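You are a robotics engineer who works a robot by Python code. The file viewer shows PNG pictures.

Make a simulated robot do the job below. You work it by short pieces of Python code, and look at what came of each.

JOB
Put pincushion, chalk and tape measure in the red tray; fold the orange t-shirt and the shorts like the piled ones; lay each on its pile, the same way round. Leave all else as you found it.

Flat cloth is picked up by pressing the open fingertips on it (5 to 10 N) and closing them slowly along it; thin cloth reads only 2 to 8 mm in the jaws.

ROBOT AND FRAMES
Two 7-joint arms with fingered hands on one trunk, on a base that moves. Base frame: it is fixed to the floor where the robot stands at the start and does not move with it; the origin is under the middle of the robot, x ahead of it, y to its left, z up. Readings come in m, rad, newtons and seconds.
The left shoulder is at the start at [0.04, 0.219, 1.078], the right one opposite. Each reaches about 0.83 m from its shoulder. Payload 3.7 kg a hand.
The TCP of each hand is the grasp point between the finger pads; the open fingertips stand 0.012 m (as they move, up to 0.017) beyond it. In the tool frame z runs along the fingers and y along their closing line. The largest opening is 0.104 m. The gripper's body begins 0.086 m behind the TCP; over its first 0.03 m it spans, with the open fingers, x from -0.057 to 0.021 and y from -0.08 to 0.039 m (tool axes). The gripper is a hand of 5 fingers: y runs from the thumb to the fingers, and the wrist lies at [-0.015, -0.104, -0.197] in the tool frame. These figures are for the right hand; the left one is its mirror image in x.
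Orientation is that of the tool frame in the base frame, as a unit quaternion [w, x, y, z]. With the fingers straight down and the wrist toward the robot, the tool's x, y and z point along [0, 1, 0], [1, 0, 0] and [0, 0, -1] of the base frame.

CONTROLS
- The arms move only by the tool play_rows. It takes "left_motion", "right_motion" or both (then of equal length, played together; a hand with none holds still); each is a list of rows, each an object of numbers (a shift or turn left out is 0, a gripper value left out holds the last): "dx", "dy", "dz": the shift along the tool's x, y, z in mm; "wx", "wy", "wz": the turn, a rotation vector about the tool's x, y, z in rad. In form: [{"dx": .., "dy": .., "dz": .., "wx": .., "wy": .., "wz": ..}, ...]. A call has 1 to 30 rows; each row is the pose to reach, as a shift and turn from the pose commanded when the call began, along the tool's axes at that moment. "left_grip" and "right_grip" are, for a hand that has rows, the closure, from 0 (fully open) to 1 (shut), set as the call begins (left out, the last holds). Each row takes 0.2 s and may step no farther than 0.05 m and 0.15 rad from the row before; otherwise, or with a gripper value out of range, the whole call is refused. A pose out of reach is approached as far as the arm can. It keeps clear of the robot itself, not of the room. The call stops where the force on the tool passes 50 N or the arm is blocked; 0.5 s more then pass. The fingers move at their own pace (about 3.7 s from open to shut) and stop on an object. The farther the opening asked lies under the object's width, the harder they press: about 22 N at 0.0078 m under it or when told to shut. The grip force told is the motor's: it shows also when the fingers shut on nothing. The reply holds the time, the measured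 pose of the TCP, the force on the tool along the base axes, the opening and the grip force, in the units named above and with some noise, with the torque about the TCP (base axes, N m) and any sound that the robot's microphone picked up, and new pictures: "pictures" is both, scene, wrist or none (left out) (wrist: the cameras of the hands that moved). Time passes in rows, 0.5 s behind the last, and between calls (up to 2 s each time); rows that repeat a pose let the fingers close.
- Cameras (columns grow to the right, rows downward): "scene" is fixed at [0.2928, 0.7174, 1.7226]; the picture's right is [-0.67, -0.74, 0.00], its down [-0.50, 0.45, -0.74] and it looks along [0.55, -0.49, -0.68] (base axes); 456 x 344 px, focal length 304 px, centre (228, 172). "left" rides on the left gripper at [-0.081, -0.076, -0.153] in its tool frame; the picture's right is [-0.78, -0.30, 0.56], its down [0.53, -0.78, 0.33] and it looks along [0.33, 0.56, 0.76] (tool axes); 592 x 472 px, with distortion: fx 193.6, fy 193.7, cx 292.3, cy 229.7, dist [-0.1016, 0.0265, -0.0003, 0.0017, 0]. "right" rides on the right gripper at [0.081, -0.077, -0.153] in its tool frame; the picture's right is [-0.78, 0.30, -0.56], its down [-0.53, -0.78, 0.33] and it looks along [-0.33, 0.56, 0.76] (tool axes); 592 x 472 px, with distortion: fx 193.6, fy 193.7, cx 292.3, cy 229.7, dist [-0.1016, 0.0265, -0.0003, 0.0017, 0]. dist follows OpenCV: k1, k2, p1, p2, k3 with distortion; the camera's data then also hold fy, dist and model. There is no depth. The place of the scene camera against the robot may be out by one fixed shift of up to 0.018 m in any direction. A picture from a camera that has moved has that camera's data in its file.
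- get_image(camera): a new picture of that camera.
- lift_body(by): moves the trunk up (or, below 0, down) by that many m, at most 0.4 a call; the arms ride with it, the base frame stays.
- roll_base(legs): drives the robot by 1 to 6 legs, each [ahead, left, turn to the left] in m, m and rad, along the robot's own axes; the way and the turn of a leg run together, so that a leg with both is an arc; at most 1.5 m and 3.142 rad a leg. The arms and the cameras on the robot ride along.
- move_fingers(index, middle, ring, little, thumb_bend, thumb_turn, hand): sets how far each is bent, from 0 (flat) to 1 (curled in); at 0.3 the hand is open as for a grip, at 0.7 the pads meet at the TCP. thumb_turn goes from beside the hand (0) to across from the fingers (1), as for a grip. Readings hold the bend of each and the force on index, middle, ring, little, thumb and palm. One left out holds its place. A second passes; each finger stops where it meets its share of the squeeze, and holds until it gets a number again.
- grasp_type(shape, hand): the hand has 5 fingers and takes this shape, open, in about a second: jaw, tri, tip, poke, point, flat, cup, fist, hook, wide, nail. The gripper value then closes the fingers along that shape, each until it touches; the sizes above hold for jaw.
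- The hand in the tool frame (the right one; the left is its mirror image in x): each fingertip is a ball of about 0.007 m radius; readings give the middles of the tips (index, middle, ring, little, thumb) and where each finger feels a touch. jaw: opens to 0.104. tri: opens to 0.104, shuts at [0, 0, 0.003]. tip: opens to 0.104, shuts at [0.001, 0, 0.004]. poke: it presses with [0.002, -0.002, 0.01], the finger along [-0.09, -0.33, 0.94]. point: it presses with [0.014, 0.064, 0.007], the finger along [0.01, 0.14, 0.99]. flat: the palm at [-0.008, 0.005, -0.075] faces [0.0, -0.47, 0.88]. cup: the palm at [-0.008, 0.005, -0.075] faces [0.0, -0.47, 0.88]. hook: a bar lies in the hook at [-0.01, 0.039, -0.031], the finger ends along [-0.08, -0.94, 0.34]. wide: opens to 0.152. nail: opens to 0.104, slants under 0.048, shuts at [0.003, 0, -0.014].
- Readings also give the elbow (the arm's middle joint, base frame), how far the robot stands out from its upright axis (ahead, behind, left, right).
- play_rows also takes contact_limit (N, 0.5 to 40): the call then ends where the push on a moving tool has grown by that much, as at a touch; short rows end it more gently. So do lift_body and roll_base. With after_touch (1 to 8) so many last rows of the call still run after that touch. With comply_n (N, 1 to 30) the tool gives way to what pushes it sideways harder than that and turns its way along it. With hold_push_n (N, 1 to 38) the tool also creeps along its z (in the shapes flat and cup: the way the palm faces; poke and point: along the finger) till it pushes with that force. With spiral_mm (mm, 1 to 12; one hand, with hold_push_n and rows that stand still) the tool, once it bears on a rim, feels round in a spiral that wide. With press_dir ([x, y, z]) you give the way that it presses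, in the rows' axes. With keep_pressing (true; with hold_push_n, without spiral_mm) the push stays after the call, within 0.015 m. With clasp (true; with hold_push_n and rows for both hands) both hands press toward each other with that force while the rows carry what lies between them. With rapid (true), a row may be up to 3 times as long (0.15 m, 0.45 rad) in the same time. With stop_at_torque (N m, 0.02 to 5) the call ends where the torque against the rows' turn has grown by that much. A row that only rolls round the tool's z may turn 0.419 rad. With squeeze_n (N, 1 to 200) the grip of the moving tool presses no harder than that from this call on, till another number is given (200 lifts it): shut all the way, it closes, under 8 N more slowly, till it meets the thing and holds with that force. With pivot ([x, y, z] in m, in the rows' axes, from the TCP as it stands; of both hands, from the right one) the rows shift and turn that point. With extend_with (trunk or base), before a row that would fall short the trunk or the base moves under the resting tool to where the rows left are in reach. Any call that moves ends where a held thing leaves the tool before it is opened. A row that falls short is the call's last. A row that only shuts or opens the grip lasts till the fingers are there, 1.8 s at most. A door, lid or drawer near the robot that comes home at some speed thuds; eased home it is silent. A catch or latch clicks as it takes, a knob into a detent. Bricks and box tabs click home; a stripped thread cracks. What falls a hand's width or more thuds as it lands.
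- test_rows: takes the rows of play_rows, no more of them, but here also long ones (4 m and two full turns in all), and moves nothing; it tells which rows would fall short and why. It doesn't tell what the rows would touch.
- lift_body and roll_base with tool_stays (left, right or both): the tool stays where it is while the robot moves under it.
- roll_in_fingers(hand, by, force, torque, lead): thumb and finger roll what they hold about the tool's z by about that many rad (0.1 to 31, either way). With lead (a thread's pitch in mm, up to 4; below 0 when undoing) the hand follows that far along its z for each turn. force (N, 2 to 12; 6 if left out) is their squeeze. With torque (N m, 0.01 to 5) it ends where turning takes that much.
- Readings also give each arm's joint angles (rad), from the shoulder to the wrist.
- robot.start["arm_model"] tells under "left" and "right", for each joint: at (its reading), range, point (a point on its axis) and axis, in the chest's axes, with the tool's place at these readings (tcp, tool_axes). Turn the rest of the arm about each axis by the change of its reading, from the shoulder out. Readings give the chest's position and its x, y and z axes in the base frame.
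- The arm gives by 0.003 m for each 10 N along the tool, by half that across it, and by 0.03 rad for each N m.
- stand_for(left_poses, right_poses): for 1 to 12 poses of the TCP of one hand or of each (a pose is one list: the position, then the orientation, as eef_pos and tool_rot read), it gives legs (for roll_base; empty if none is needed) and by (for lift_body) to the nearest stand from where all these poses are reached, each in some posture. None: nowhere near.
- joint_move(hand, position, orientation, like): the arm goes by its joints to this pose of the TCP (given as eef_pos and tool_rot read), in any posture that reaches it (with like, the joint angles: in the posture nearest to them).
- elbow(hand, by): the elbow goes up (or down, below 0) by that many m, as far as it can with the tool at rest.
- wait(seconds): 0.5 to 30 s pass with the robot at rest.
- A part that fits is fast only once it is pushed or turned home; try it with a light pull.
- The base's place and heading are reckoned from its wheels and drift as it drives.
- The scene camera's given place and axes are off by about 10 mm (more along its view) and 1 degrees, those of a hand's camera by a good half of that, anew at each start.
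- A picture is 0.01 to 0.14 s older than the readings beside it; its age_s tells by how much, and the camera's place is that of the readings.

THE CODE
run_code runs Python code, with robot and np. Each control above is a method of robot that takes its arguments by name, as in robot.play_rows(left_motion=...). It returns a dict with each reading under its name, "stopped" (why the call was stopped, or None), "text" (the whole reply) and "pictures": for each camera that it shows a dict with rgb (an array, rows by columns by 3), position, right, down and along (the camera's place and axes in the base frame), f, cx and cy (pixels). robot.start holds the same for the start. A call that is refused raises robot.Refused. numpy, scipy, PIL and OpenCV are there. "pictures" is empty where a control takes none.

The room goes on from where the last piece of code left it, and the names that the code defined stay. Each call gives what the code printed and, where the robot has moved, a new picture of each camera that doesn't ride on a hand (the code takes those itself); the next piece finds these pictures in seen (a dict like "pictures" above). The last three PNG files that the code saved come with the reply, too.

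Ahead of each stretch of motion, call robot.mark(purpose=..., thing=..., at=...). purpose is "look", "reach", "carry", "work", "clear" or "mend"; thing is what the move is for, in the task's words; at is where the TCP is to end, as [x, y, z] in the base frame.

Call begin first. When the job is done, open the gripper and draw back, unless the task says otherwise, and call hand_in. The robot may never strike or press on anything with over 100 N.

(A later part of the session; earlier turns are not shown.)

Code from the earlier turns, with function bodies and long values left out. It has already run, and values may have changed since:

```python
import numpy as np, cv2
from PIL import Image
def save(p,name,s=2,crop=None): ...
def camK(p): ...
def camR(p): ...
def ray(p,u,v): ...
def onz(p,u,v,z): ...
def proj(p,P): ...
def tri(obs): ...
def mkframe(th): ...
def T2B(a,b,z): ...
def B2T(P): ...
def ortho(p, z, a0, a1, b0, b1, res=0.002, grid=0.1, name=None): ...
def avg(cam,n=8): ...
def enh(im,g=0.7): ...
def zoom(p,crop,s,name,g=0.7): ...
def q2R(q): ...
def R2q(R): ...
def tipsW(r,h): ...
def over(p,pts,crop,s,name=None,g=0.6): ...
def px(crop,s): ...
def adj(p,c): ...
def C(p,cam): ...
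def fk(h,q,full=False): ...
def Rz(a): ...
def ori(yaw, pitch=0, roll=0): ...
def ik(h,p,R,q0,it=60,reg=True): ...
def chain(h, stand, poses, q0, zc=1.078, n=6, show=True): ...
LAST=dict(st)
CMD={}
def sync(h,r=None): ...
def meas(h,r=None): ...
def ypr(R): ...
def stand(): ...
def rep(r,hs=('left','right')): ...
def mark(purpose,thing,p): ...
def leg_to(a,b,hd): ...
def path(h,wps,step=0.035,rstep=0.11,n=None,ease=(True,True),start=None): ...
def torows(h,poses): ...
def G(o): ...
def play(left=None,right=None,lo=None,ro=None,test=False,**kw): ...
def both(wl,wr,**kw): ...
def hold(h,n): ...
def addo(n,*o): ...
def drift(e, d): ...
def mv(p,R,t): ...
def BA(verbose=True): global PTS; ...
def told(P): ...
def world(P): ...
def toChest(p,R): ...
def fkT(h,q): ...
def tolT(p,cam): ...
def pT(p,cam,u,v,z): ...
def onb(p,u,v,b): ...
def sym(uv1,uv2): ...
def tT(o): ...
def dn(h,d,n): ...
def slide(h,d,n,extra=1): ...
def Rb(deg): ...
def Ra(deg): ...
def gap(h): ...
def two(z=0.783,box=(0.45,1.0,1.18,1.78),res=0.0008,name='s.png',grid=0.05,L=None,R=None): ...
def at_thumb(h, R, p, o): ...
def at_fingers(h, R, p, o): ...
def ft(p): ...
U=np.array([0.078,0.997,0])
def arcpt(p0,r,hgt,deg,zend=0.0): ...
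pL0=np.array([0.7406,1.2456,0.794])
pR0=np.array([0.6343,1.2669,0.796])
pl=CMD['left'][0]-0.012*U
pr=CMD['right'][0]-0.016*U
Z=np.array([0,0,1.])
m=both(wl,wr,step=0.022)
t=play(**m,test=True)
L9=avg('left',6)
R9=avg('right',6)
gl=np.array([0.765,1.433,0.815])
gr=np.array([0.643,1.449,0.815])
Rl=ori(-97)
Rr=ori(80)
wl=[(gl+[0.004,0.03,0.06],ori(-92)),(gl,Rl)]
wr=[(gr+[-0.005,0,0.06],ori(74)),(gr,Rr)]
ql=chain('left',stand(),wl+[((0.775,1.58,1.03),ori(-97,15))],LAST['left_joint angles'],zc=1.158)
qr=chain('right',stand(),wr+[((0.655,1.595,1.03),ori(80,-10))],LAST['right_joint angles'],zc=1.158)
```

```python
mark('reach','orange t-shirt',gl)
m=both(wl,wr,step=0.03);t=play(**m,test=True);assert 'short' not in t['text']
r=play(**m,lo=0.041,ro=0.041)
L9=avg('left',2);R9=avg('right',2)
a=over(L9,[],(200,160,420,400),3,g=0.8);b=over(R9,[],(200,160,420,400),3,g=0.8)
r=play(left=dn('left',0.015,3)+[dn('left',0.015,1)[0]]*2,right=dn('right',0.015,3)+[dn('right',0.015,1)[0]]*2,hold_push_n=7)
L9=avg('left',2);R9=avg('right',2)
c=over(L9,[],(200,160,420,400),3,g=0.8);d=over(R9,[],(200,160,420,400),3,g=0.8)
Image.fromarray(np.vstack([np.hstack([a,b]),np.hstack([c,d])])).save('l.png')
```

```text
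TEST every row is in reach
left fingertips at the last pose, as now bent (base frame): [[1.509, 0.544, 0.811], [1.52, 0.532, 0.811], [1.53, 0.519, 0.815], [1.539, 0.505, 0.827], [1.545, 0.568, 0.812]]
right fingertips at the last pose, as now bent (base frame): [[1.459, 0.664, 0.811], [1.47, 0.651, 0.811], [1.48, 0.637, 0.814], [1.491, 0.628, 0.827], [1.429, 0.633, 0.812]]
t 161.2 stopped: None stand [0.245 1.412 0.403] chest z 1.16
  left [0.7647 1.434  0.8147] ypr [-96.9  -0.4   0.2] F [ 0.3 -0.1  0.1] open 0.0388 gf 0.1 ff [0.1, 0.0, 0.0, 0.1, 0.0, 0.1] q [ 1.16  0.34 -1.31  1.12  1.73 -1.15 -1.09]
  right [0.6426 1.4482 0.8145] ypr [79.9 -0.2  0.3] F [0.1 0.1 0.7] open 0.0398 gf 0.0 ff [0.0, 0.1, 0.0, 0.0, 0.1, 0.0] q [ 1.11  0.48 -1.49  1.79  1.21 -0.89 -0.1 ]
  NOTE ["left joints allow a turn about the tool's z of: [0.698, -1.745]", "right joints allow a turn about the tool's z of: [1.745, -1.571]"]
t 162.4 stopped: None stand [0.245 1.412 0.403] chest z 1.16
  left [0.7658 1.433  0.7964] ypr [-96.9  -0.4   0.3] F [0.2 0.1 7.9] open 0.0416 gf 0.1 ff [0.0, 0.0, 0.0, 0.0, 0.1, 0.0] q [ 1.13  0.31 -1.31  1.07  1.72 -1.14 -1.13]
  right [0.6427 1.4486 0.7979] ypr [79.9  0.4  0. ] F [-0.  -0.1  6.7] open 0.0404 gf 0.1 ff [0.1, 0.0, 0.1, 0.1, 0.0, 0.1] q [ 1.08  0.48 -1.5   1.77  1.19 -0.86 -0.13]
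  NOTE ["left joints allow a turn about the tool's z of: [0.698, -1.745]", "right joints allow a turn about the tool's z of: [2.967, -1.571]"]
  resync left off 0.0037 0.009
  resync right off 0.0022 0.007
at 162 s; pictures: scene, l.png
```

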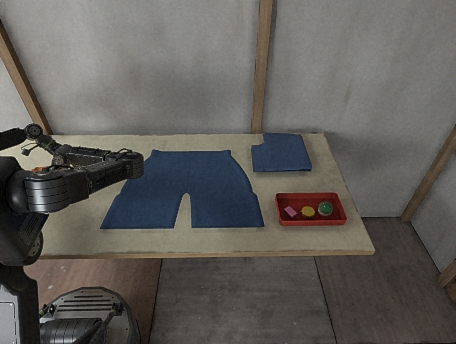

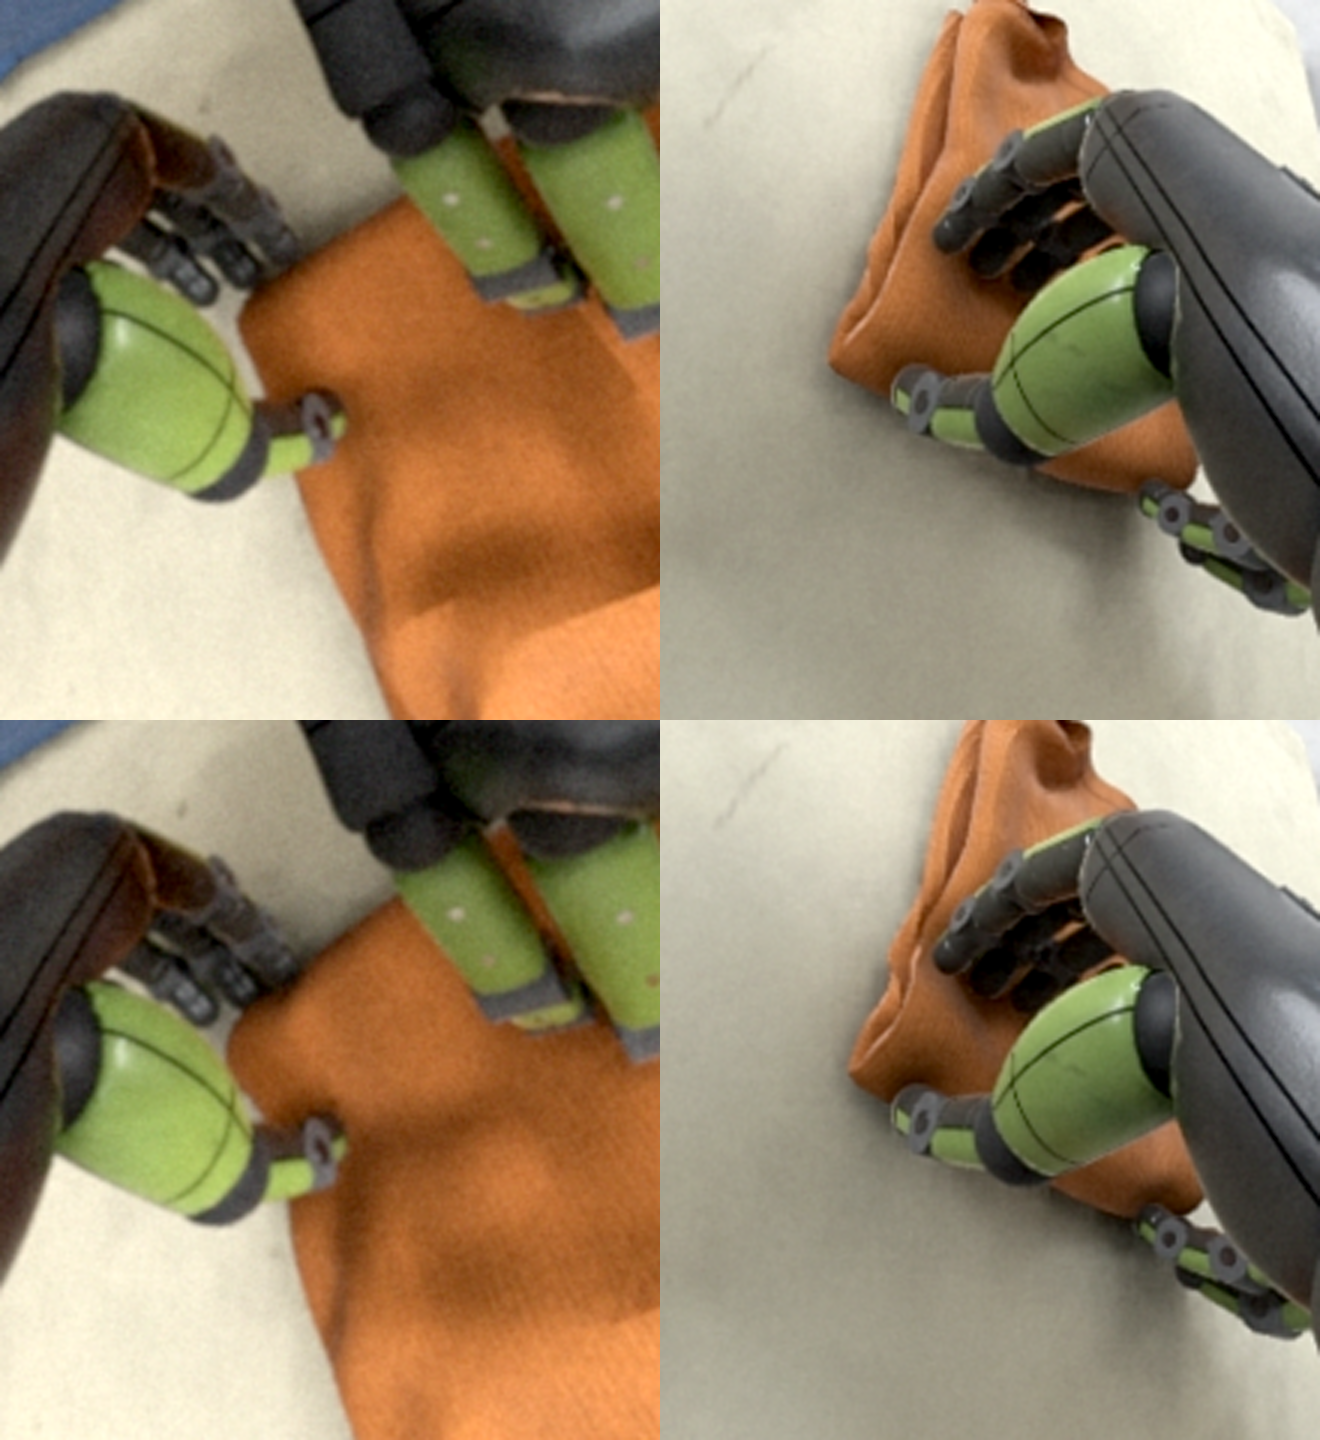

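```python
r=play(left=slide('left',-0.014,6,2),right=slide('right',0.016,6,2),lo=0.0,ro=0.0,hold_push_n=7)
print(gap('left'),gap('right'))
for h in('left','right'): CMD[h]=(CMD[h][0]-[0,0,0.003],CMD[h][1])
pL0=CMD['left'][0].copy();pR0=CMD['right'][0].copy()
mark('carry','orange t-shirt',(0.435,1.89,0.845))
r=play(**both([(pL0+0.006*U+0.035*Z,None),(pL0+0.035*U+0.10*Z,ori(-97,5))],[(pR0+0.006*U+0.035*Z,None),(pR0+0.035*U+0.10*Z,ori(80,-4))],step=0.02))
print(gap('left'),gap('right'))
L9=avg('left',3);R9=avg('right',3);save(L9,'l.png');save(R9,'r.png')
```

```text
t 164.6 stopped: None stand [0.245 1.413 0.518] chest z 1.16
  left [0.7671 1.4473 0.7965] ypr [-96.9  -0.2   0.3] F [-1.   1.   7.8] open 0.0048 gf 22.1 ff [0.0, 0.0, 0.0, 0.1, 0.1, 0.0] q [ 1.12  0.34 -1.3   1.08  1.72 -1.15 -1.15]
  right [0.6453 1.4662 0.7996] ypr [80.   0.3  0.2] F [1.2 1.5 7. ] open 0.0 gf 19.3 ff [0.1, 0.1, 0.1, 0.1, 0.0, 0.0] q [ 1.08  0.42 -1.49  1.73  1.18 -0.87 -0.11]
  NOTE ["left joints allow a turn about the tool's z of: [0.698, -1.571]", "right joints allow a turn about the tool's z of: [2.967, -1.571]"]
  resync left off 0.0005 0.003
  resync right off 0.0025 0.003
(array([0.0236, 0.0239]), array([ 0.0007, -0.0204,  0.002 ])) (array([0.0262, 0.0294]), array([-0.0009, -0.0234,  0.0038]))
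t 166.7 stopped: None stand [0.245 1.412 0.403] chest z 1.1597
  left [0.77   1.4832 0.8933] ypr [-96.7   5.2   0.2] F [-0.  -0.1 -0.4] open 0.0 gf 21.6 ff [0.0, 0.0, 0.0, 0.0, 0.0, 0.0] q [ 1.2   0.48 -1.17  1.22  1.83 -1.29 -1.11]
  right [0.6487 1.4996 0.8956] ypr [79.9 -4.3 -0.1] F [1.  0.5 0.3] open 0.0 gf 22.6 ff [0.1, 0.0, 0.1, 0.0, 0.1, 0.1] q [ 1.28  0.29 -1.41  1.73  1.29 -1.11  0.03]
  NOTE ["left joints allow a turn about the tool's z of: [1.222, -1.745]", "right joints allow a turn about the tool's z of: [2.793, -1.571]"]
(array([0.0194, 0.0218]), array([-0.0006, -0.0189,  0.0029])) (array([0.0213, 0.0232]), array([-0.001 , -0.0172,  0.0041]))
at 167 s; pictures: scene, l.png, r.png
```

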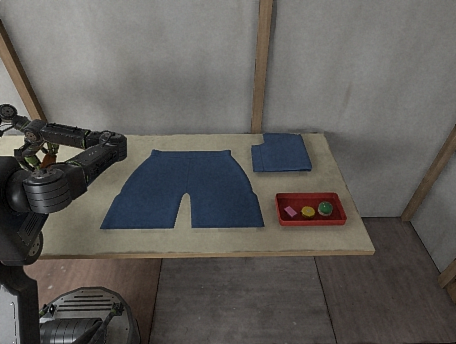

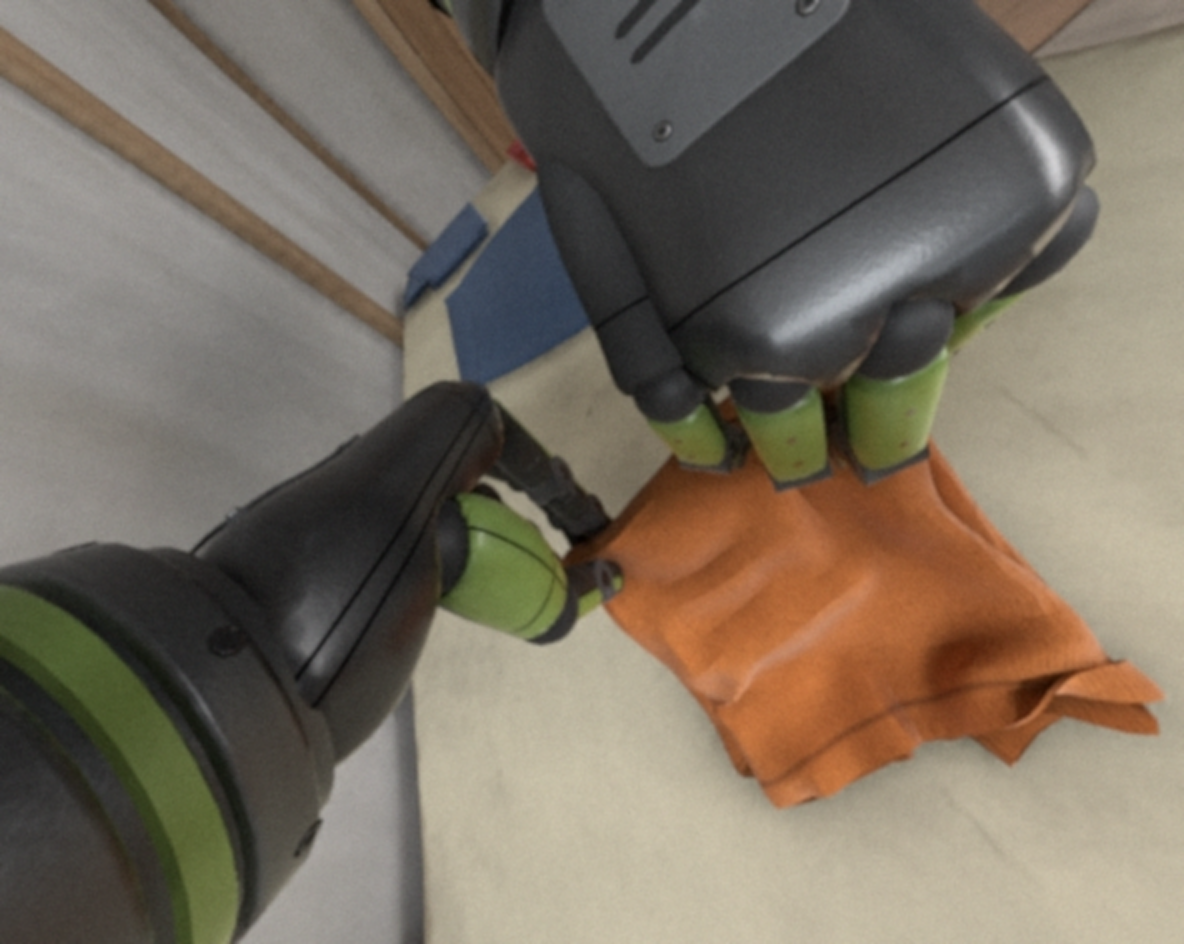

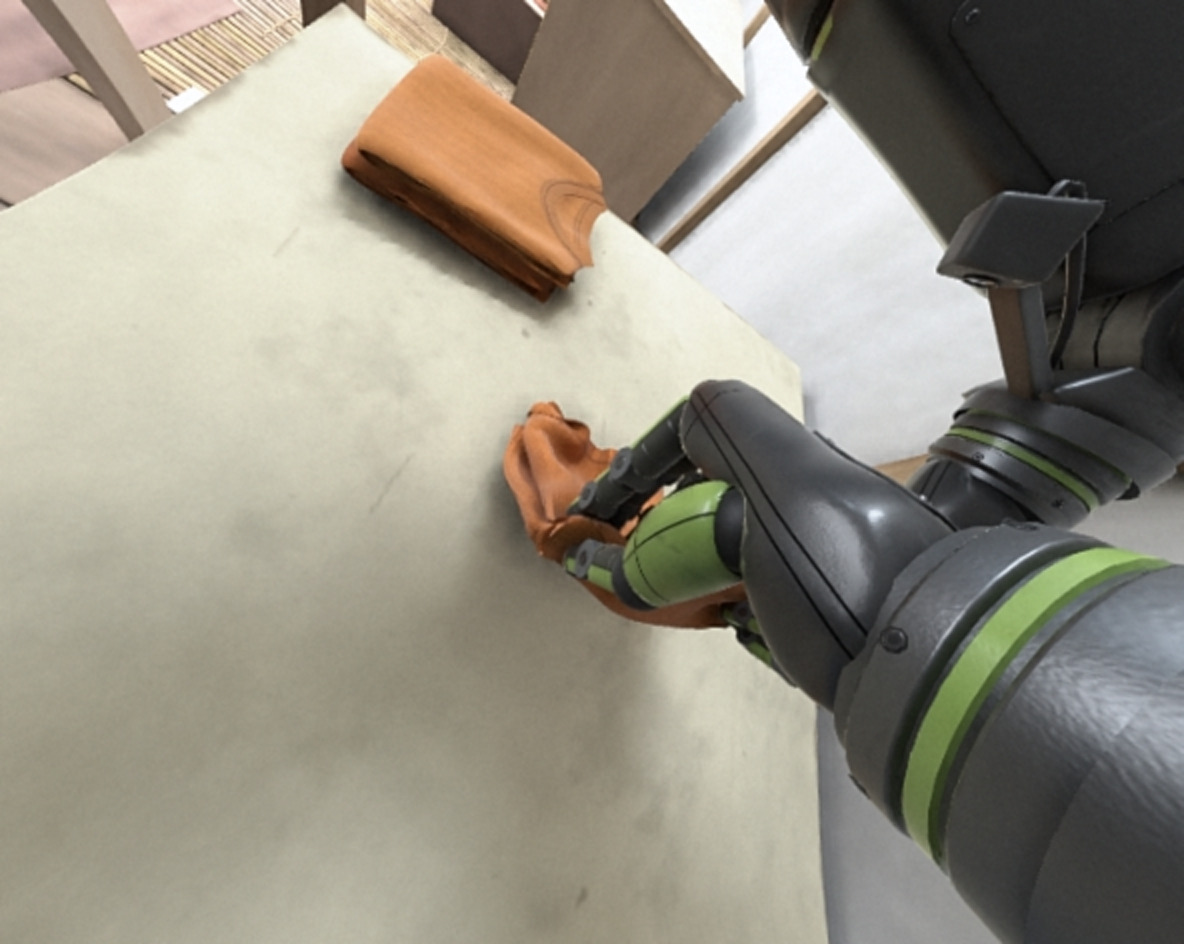

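```python
sync('left');sync('right')
def pair(c,hd,tl,tr,sp=0.1225):
    # hd: heading in which the packet will trail from the hands
    v=np.array([-np.sin(np.radians(hd)),np.cos(np.radians(hd)),0])*sp/2;c=np.array(c,float)
    return (c+v,ori(hd+1,tl)),(c-v,ori(hd+177.6,tr))
def pairpath(ws,**kw):
    L=[pair(*w)[0] for w in ws];R=[pair(*w)[1] for w in ws];return both(L,R,**kw)
m=pairpath([((0.712,1.545,0.98),-97.7,11,-8),((0.70,1.56,1.045),-94,15,-10),((0.685,1.555,1.078),-88,17,-12)],step=0.025)
t=play(**m,test=True);assert 'short' not in t['text']
r=play(**m);print(gap('left'),gap('right'))
L9=avg('left',3);R9=avg('right',3);save(L9,'l.png');save(R9,'r.png');S9=avg('scene',4);zoom(S9,(0,65,160,180),7,'s.png',1)
print(leg_to(0.21,1.47,43))
```

```text
TEST every row is in reach
left fingertips at the last pose, as now bent (base frame): [[1.592, 0.66, 1.075], [1.601, 0.651, 1.073], [1.618, 0.64, 1.077], [1.632, 0.632, 1.089], [1.608, 0.671, 1.069]]
right fingertips at the last pose, as now bent (base frame): [[1.498, 0.743, 1.074], [1.512, 0.733, 1.073], [1.523, 0.72, 1.077], [1.537, 0.711, 1.089], [1.491, 0.724, 1.078]]
t 169.4 stopped: None stand [0.245 1.412 0.403] chest z 1.1599
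  left [0.7464 1.5572 1.0771] ypr [-87.1  17.1  -0.1] F [ 0.   0.  -0.4] open 0.0 gf 21.9 ff [0.1, 0.0, 0.0, 0.1, 0.0, 0.1] q [ 1.35  0.77 -0.96  1.44  2.08 -1.39 -0.86]
  right [0.623  1.5538 1.0787] ypr [ 89.8 -11.8   0.3] F [ 1.   0.9 -0.3] open 0.0 gf 21.8 ff [0.0, 0.0, 0.1, 0.0, 0.0, 0.0] q [ 1.64 -0.02 -1.21  1.46  1.62 -1.5  -0.05]
  NOTE ["left joints allow a turn about the tool's z of: [1.745, -1.92]", "right joints allow a turn about the tool's z of: [1.92, -1.222]"]
(array([0.0201, 0.0209]), array([ 0.0014, -0.0188,  0.0039])) (array([0.0213, 0.0232]), array([-0.001 , -0.0172,  0.0041]))
[-0.011164636028823489, 0.06789360922697917, 0.7434532925199433]
at 172 s; pictures: scene, l.png, r.png, s.png
```

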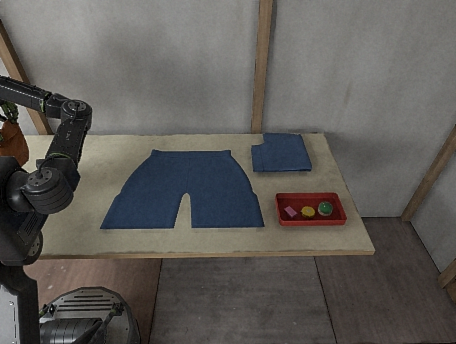

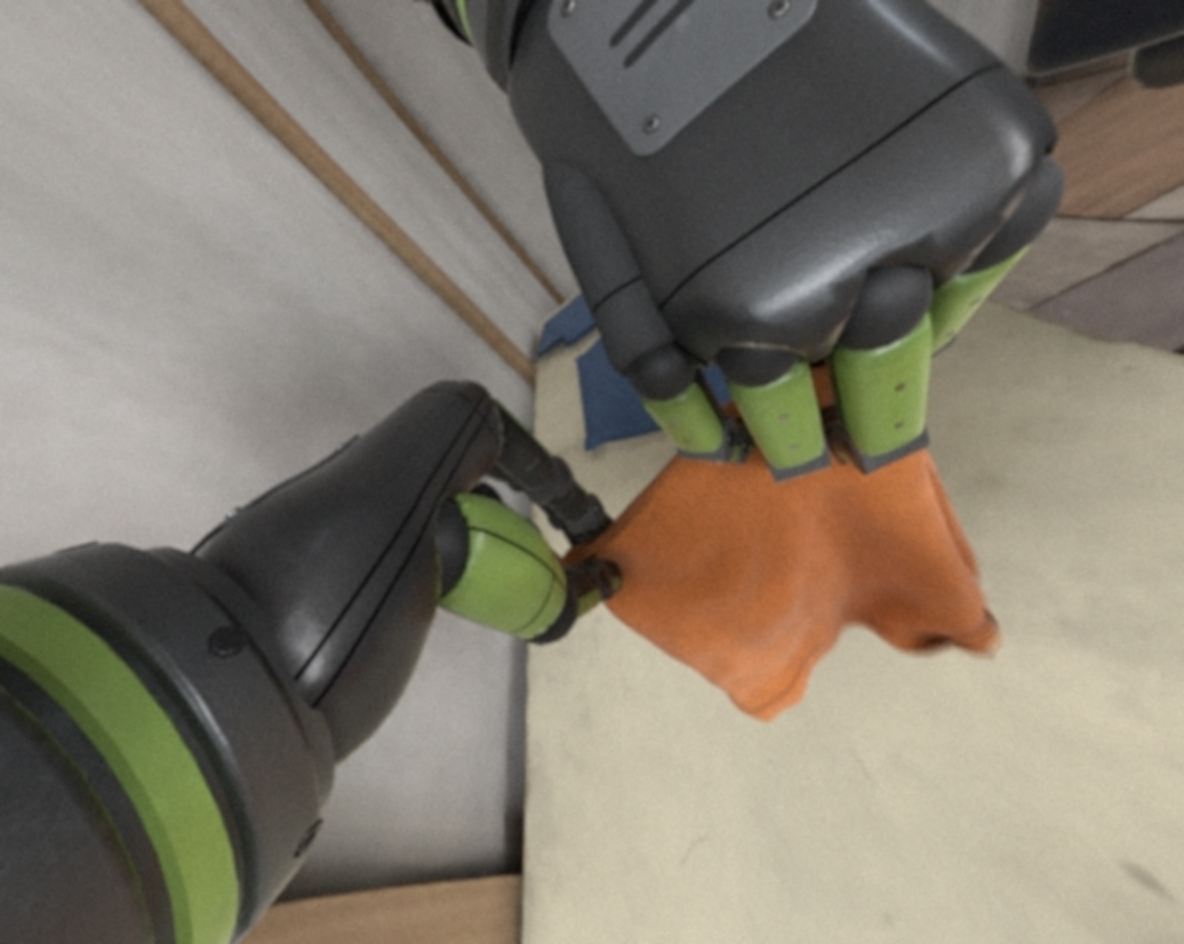

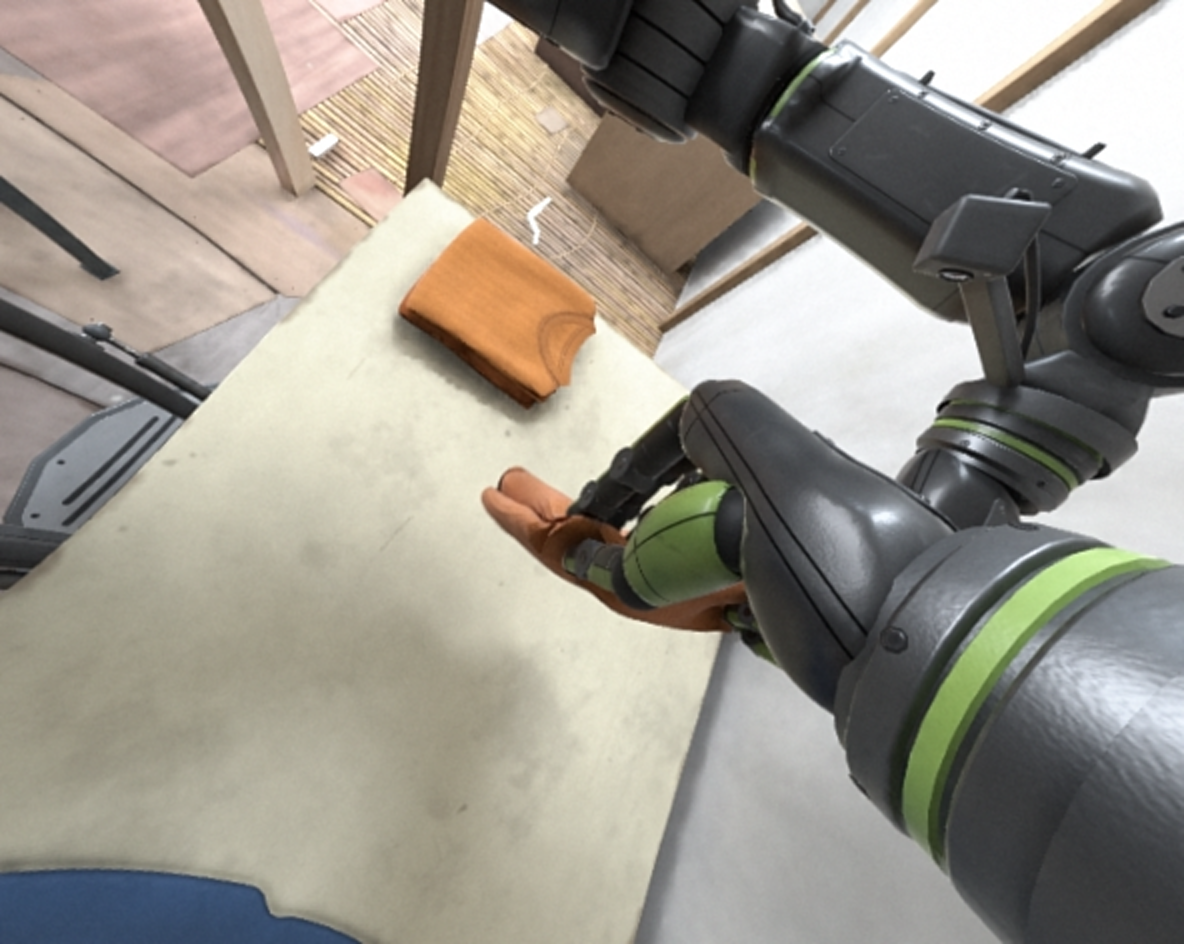

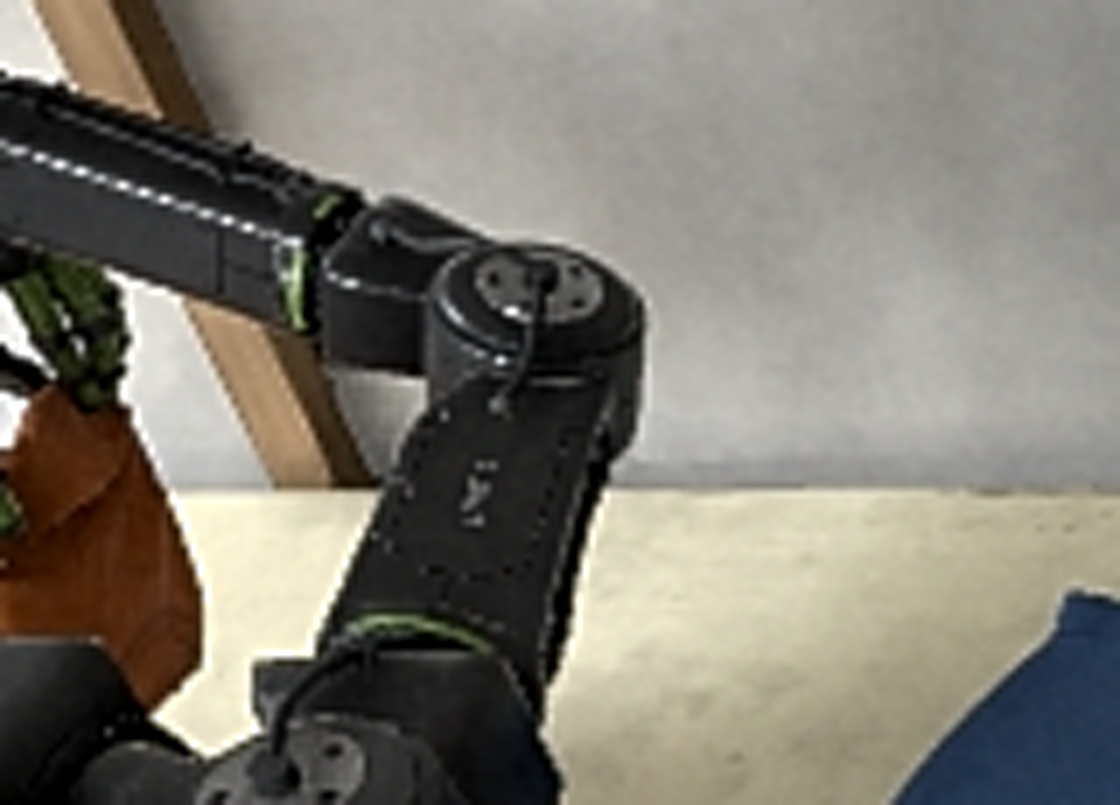

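```python
import inspect
print(stand())
print(CMD)
```

```text
[0.2446671  1.41239528 0.40326407]
{'left': (array([0.74621269, 1.55713759, 1.078     ]), array([[ 9.98629535e-01,  5.00491239e-02,  1.53015527e-02],
       [ 5.23359562e-02, -9.54994174e-01, -2.91971019e-01],
       [-1.60138225e-17,  2.92371705e-01, -9.56304756e-01]])), 'right': (array([0.62378731, 1.55286241, 1.078     ]), array([[-9.99975631e-01,  6.82870301e-03, -1.45148563e-03],
       [ 6.98126030e-03,  9.78123764e-01, -2.07906624e-01],
       [-1.34795840e-17, -2.07911691e-01, -9.78147601e-01]]))}
at 172 s; pictures: none, as the robot has not moved
```

```python
L9=avg('left');R9=avg('right');S9=avg('scene')
save(L9,'l.png',2);save(R9,'r.png',2);save(S9,'sc.png',2)
```

```text
at 174 s; pictures: l.png, r.png, sc.png
```

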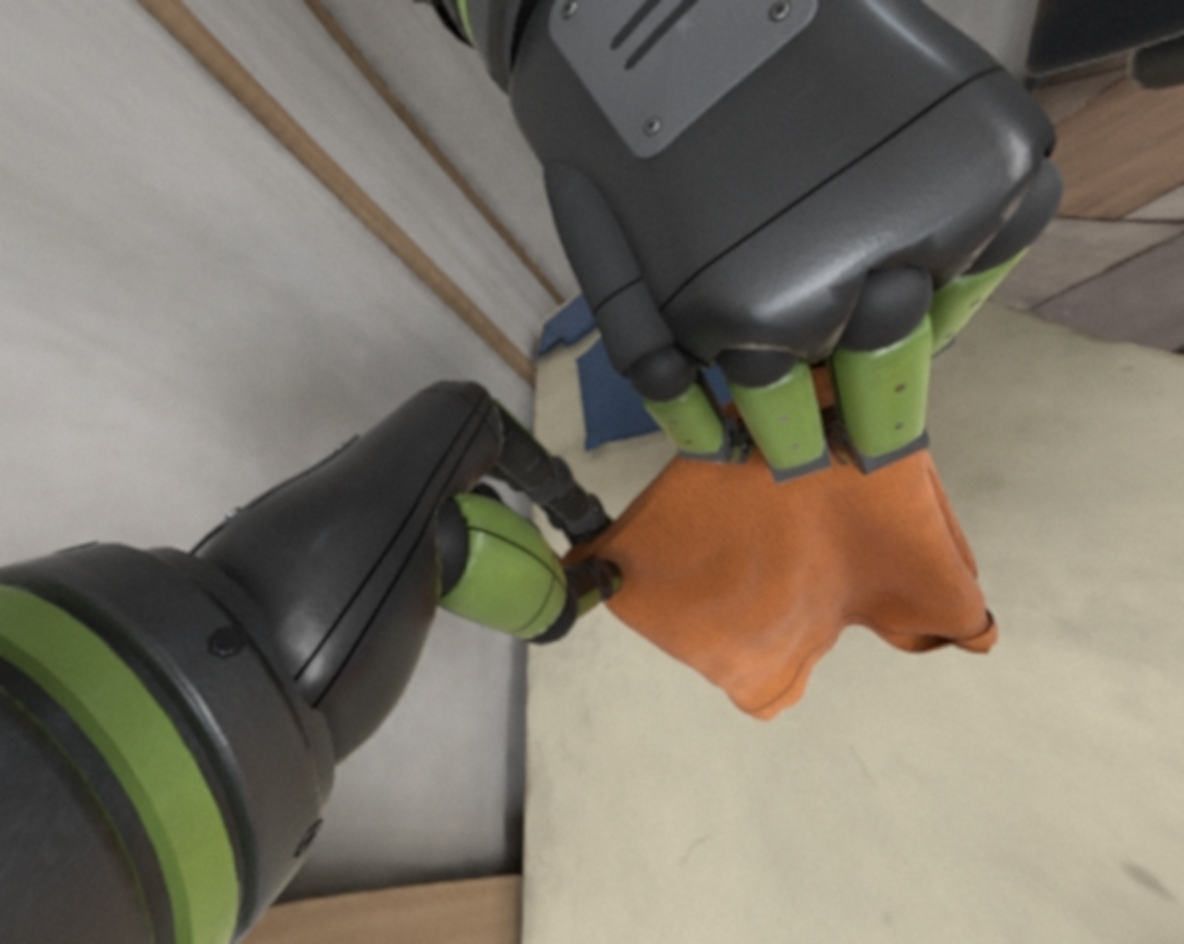

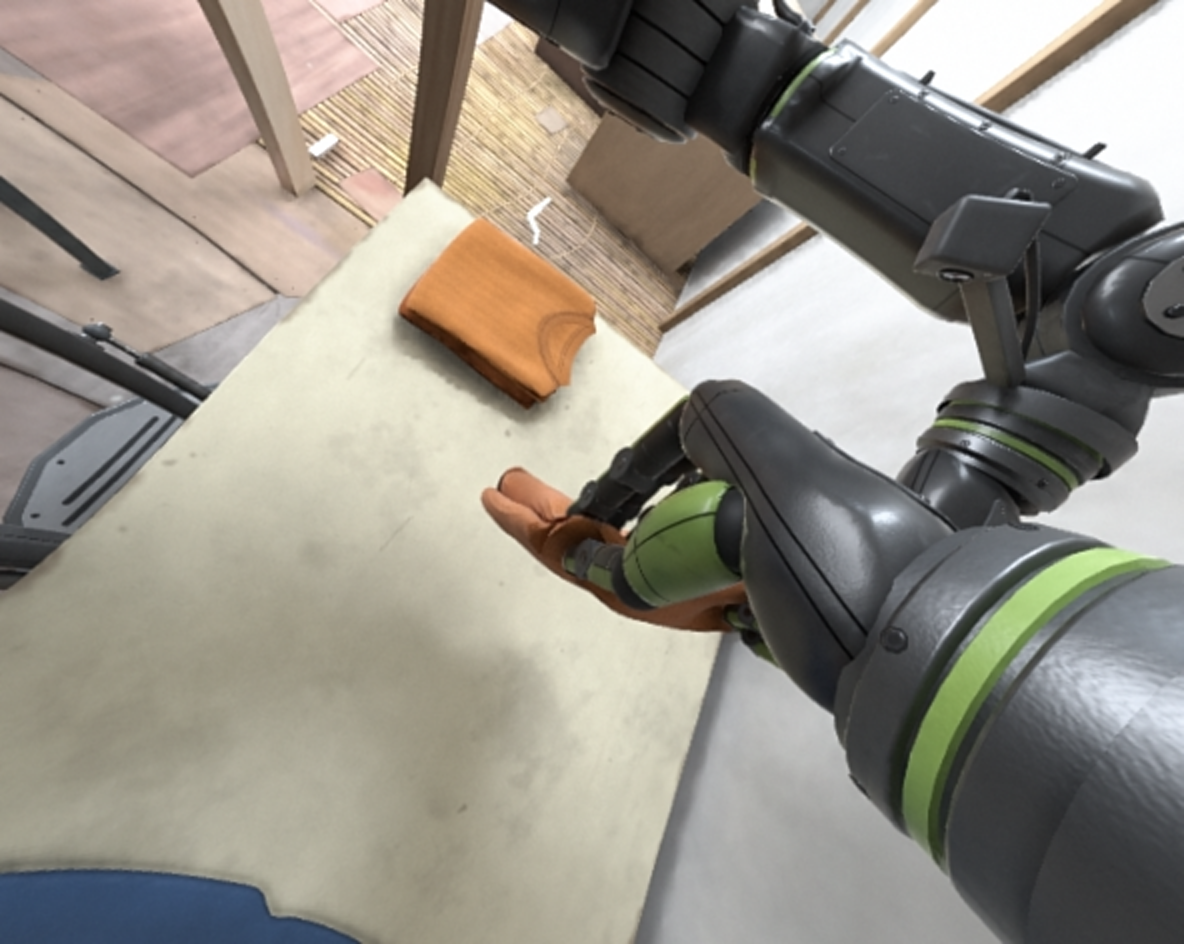

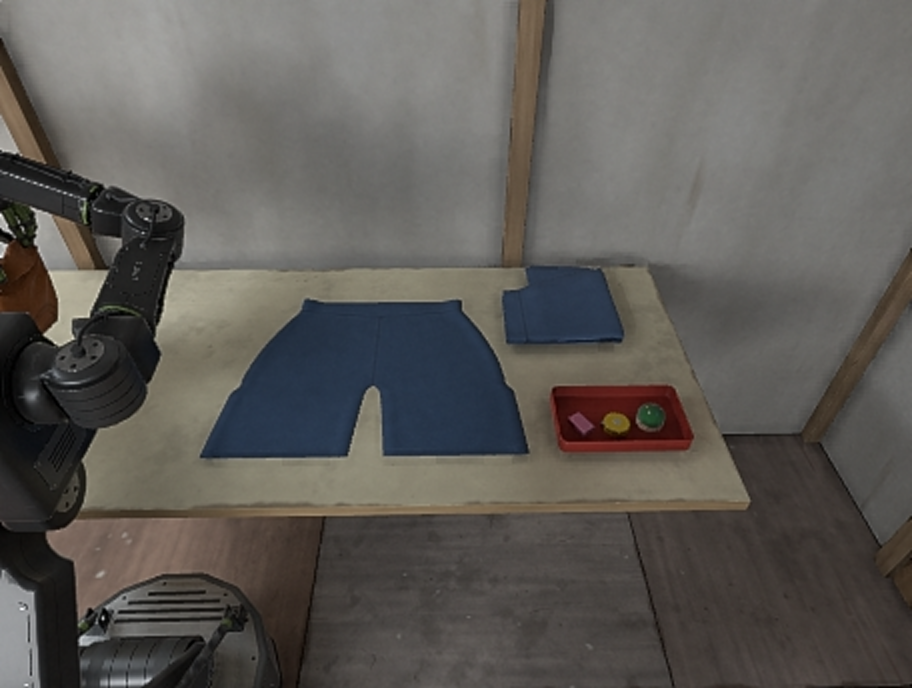

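```python
mark('carry','orange t-shirt',(0.435,1.83,0.845))
lg=leg_to(0.21,1.47,43);print(lg)
rep(robot.roll_base(legs=[lg]));sync('left');sync('right')
print(gap('left'),gap('right'))
L9=avg('left');R9=avg('right')
save(L9,'l.png',2);save(R9,'r.png',2)
two(0.814,(0.30,0.80,1.6,2.05),0.0008)
```

```text
[-0.011164636028823489, 0.06789360922697917, 0.7434532925199433]
t 176.5 stopped: None stand [ 0.21   1.468 43.146] chest z 1.1598
  left [0.4783 1.9163 1.077 ] ypr [-44.6  17.3  -0.3] F [-0.5 -0.7 -0.2] open 0.0 gf 22.2 ff [0.0, 0.0, 0.0, 0.0, 0.0, 0.1] q [ 1.35  0.77 -0.96  1.44  2.08 -1.39 -0.86]
  right [0.3901 1.8302 1.0777] ypr [ 1.322e+02 -1.220e+01  1.000e-01] F [ 0.5  1.9 -0.3] open 0.0 gf 22.1 ff [0.0, 0.0, 0.1, 0.0, 0.0, 0.0] q [ 1.64 -0.02 -1.21  1.46  1.62 -1.5  -0.05]
(array([0.0192, 0.0204]), array([ 0.0033, -0.017 ,  0.0019])) (array([0.0196, 0.0232]), array([ 0.0023, -0.0154,  0.0048]))
at 178 s; pictures: scene, l.png, r.png, s.png
```

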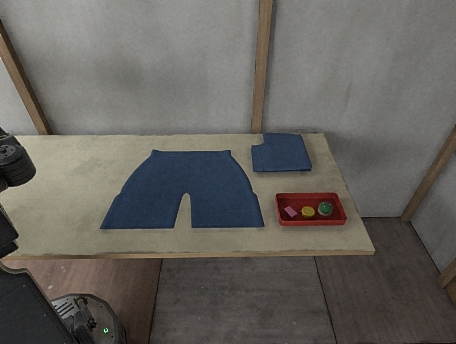

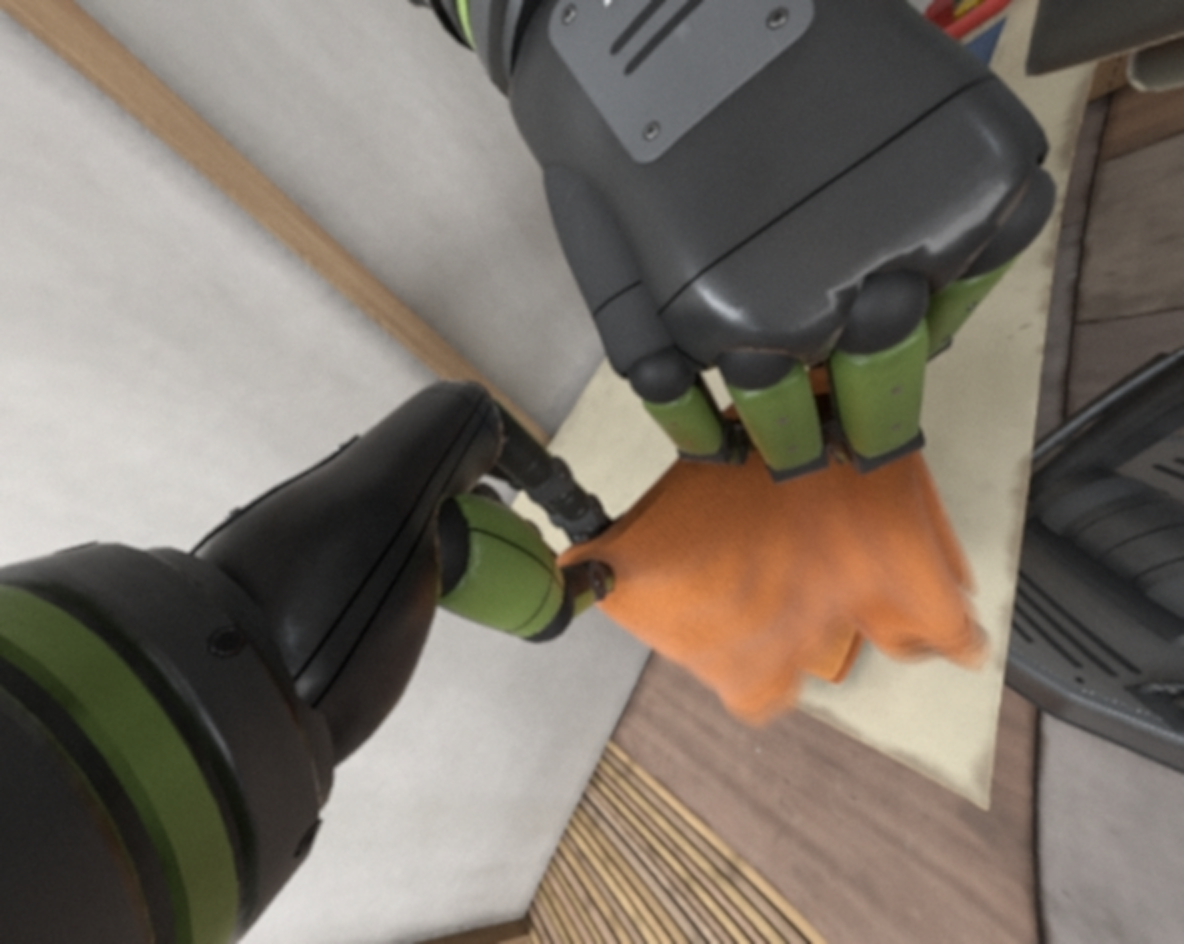

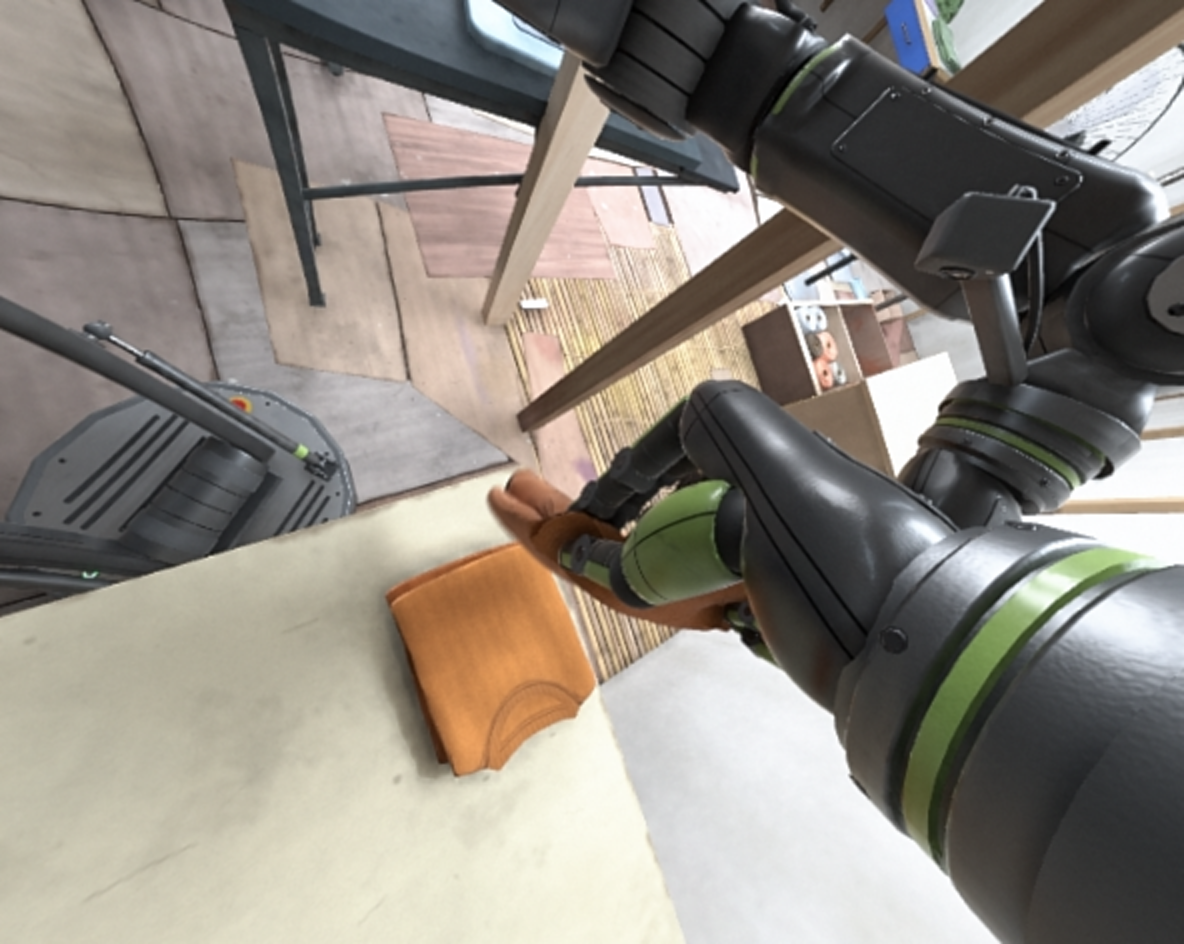

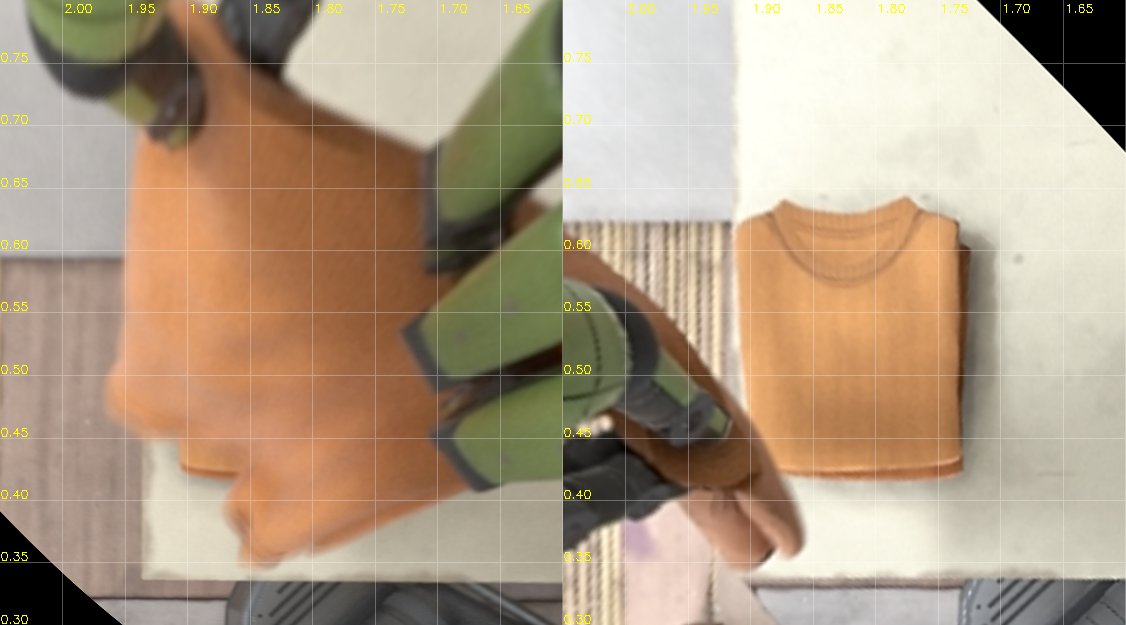

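```python
print([ (h,CMD[h][0].round(4)) for h in CMD])
c0=(CMD['left'][0]+CMD['right'][0])/2;print(c0,np.linalg.norm(CMD['left'][0]-CMD['right'][0]))
ws=[((0.51,1.857,1.078),-29,17,-12),((0.60,1.835,1.072),-11,18,-13),((0.675,1.822,1.062),2.5,19,-14)]
m=pairpath(ws,step=0.022,rstep=0.07)
print(len(m['left']),[round(float(np.linalg.norm(a[0]-b[0])),4) for a,b in zip(m['left'],m['right'])])
r=play(**m,test=True)
```

```text
[('left', array([0.4783, 1.9163, 1.077 ])), ('right', array([0.3901, 1.8302, 1.0777]))]
[0.43415628 1.87326509 1.07735   ] 0.12330340627898333
16 [0.1228, 0.1218, 0.1209, 0.1205, 0.1205, 0.121, 0.1216, 0.1221, 0.1225, 0.1227, 0.1227, 0.1229, 0.123, 0.1229, 0.1227, 0.1225]
TEST every row is in reach
left fingertips at the last pose, as now bent (base frame): [[1.757, 0.944, 1.059], [1.767, 0.951, 1.057], [1.776, 0.97, 1.062], [1.784, 0.984, 1.074], [1.75, 0.962, 1.055]]
right fingertips at the last pose, as now bent (base frame): [[1.676, 0.852, 1.057], [1.687, 0.863, 1.057], [1.699, 0.876, 1.06], [1.707, 0.89, 1.073], [1.693, 0.842, 1.062]]
at 179 s; pictures: scene
```

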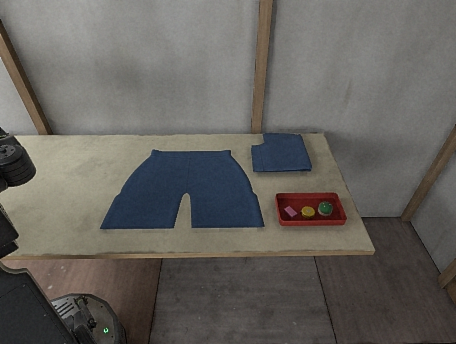

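```python
r=play(**m)
print(gap('left'),gap('right'))
_=avg('left',6)
L9=avg('left');R9=avg('right')
save(L9,'l.png',2);save(R9,'r.png',2)
two(0.814,(0.30,0.80,1.6,2.05),0.0008)
```

```text
t 182.4 stopped: None stand [ 0.21   1.468 43.146] chest z 1.1618
  left [0.6727 1.8819 1.0621] ypr [ 3.6 18.9  0.1] F [ 0.9 -1.   0. ] open 0.0 gf 21.7 ff [0.0, 0.0, 0.1, 0.1, 0.0, 0.0] q [ 1.49  0.42 -1.27  1.45  1.12 -0.9   0.4 ]
  right [0.678  1.7602 1.0613] ypr [-1.80e+02 -1.39e+01 -1.00e-01] F [-1.   1.8  0.1] open 0.0 gf 22.2 ff [0.0, 0.0, 0.1, 0.0, 0.1, 0.0] q [ 1.66  0.25 -1.27  0.87  1.85 -1.92 -1.64]
  NOTE ["left joints allow a turn about the tool's z of: [1.222, -1.92]", "right joints allow a turn about the tool's z of: [3.84, -0.349]"]
(array([0.0199, 0.0194]), array([ 0.0058, -0.0161,  0.0014])) (array([0.0188, 0.0239]), array([ 0.0037, -0.0152,  0.0042]))
at 184 s; pictures: scene, l.png, r.png, s.png
```

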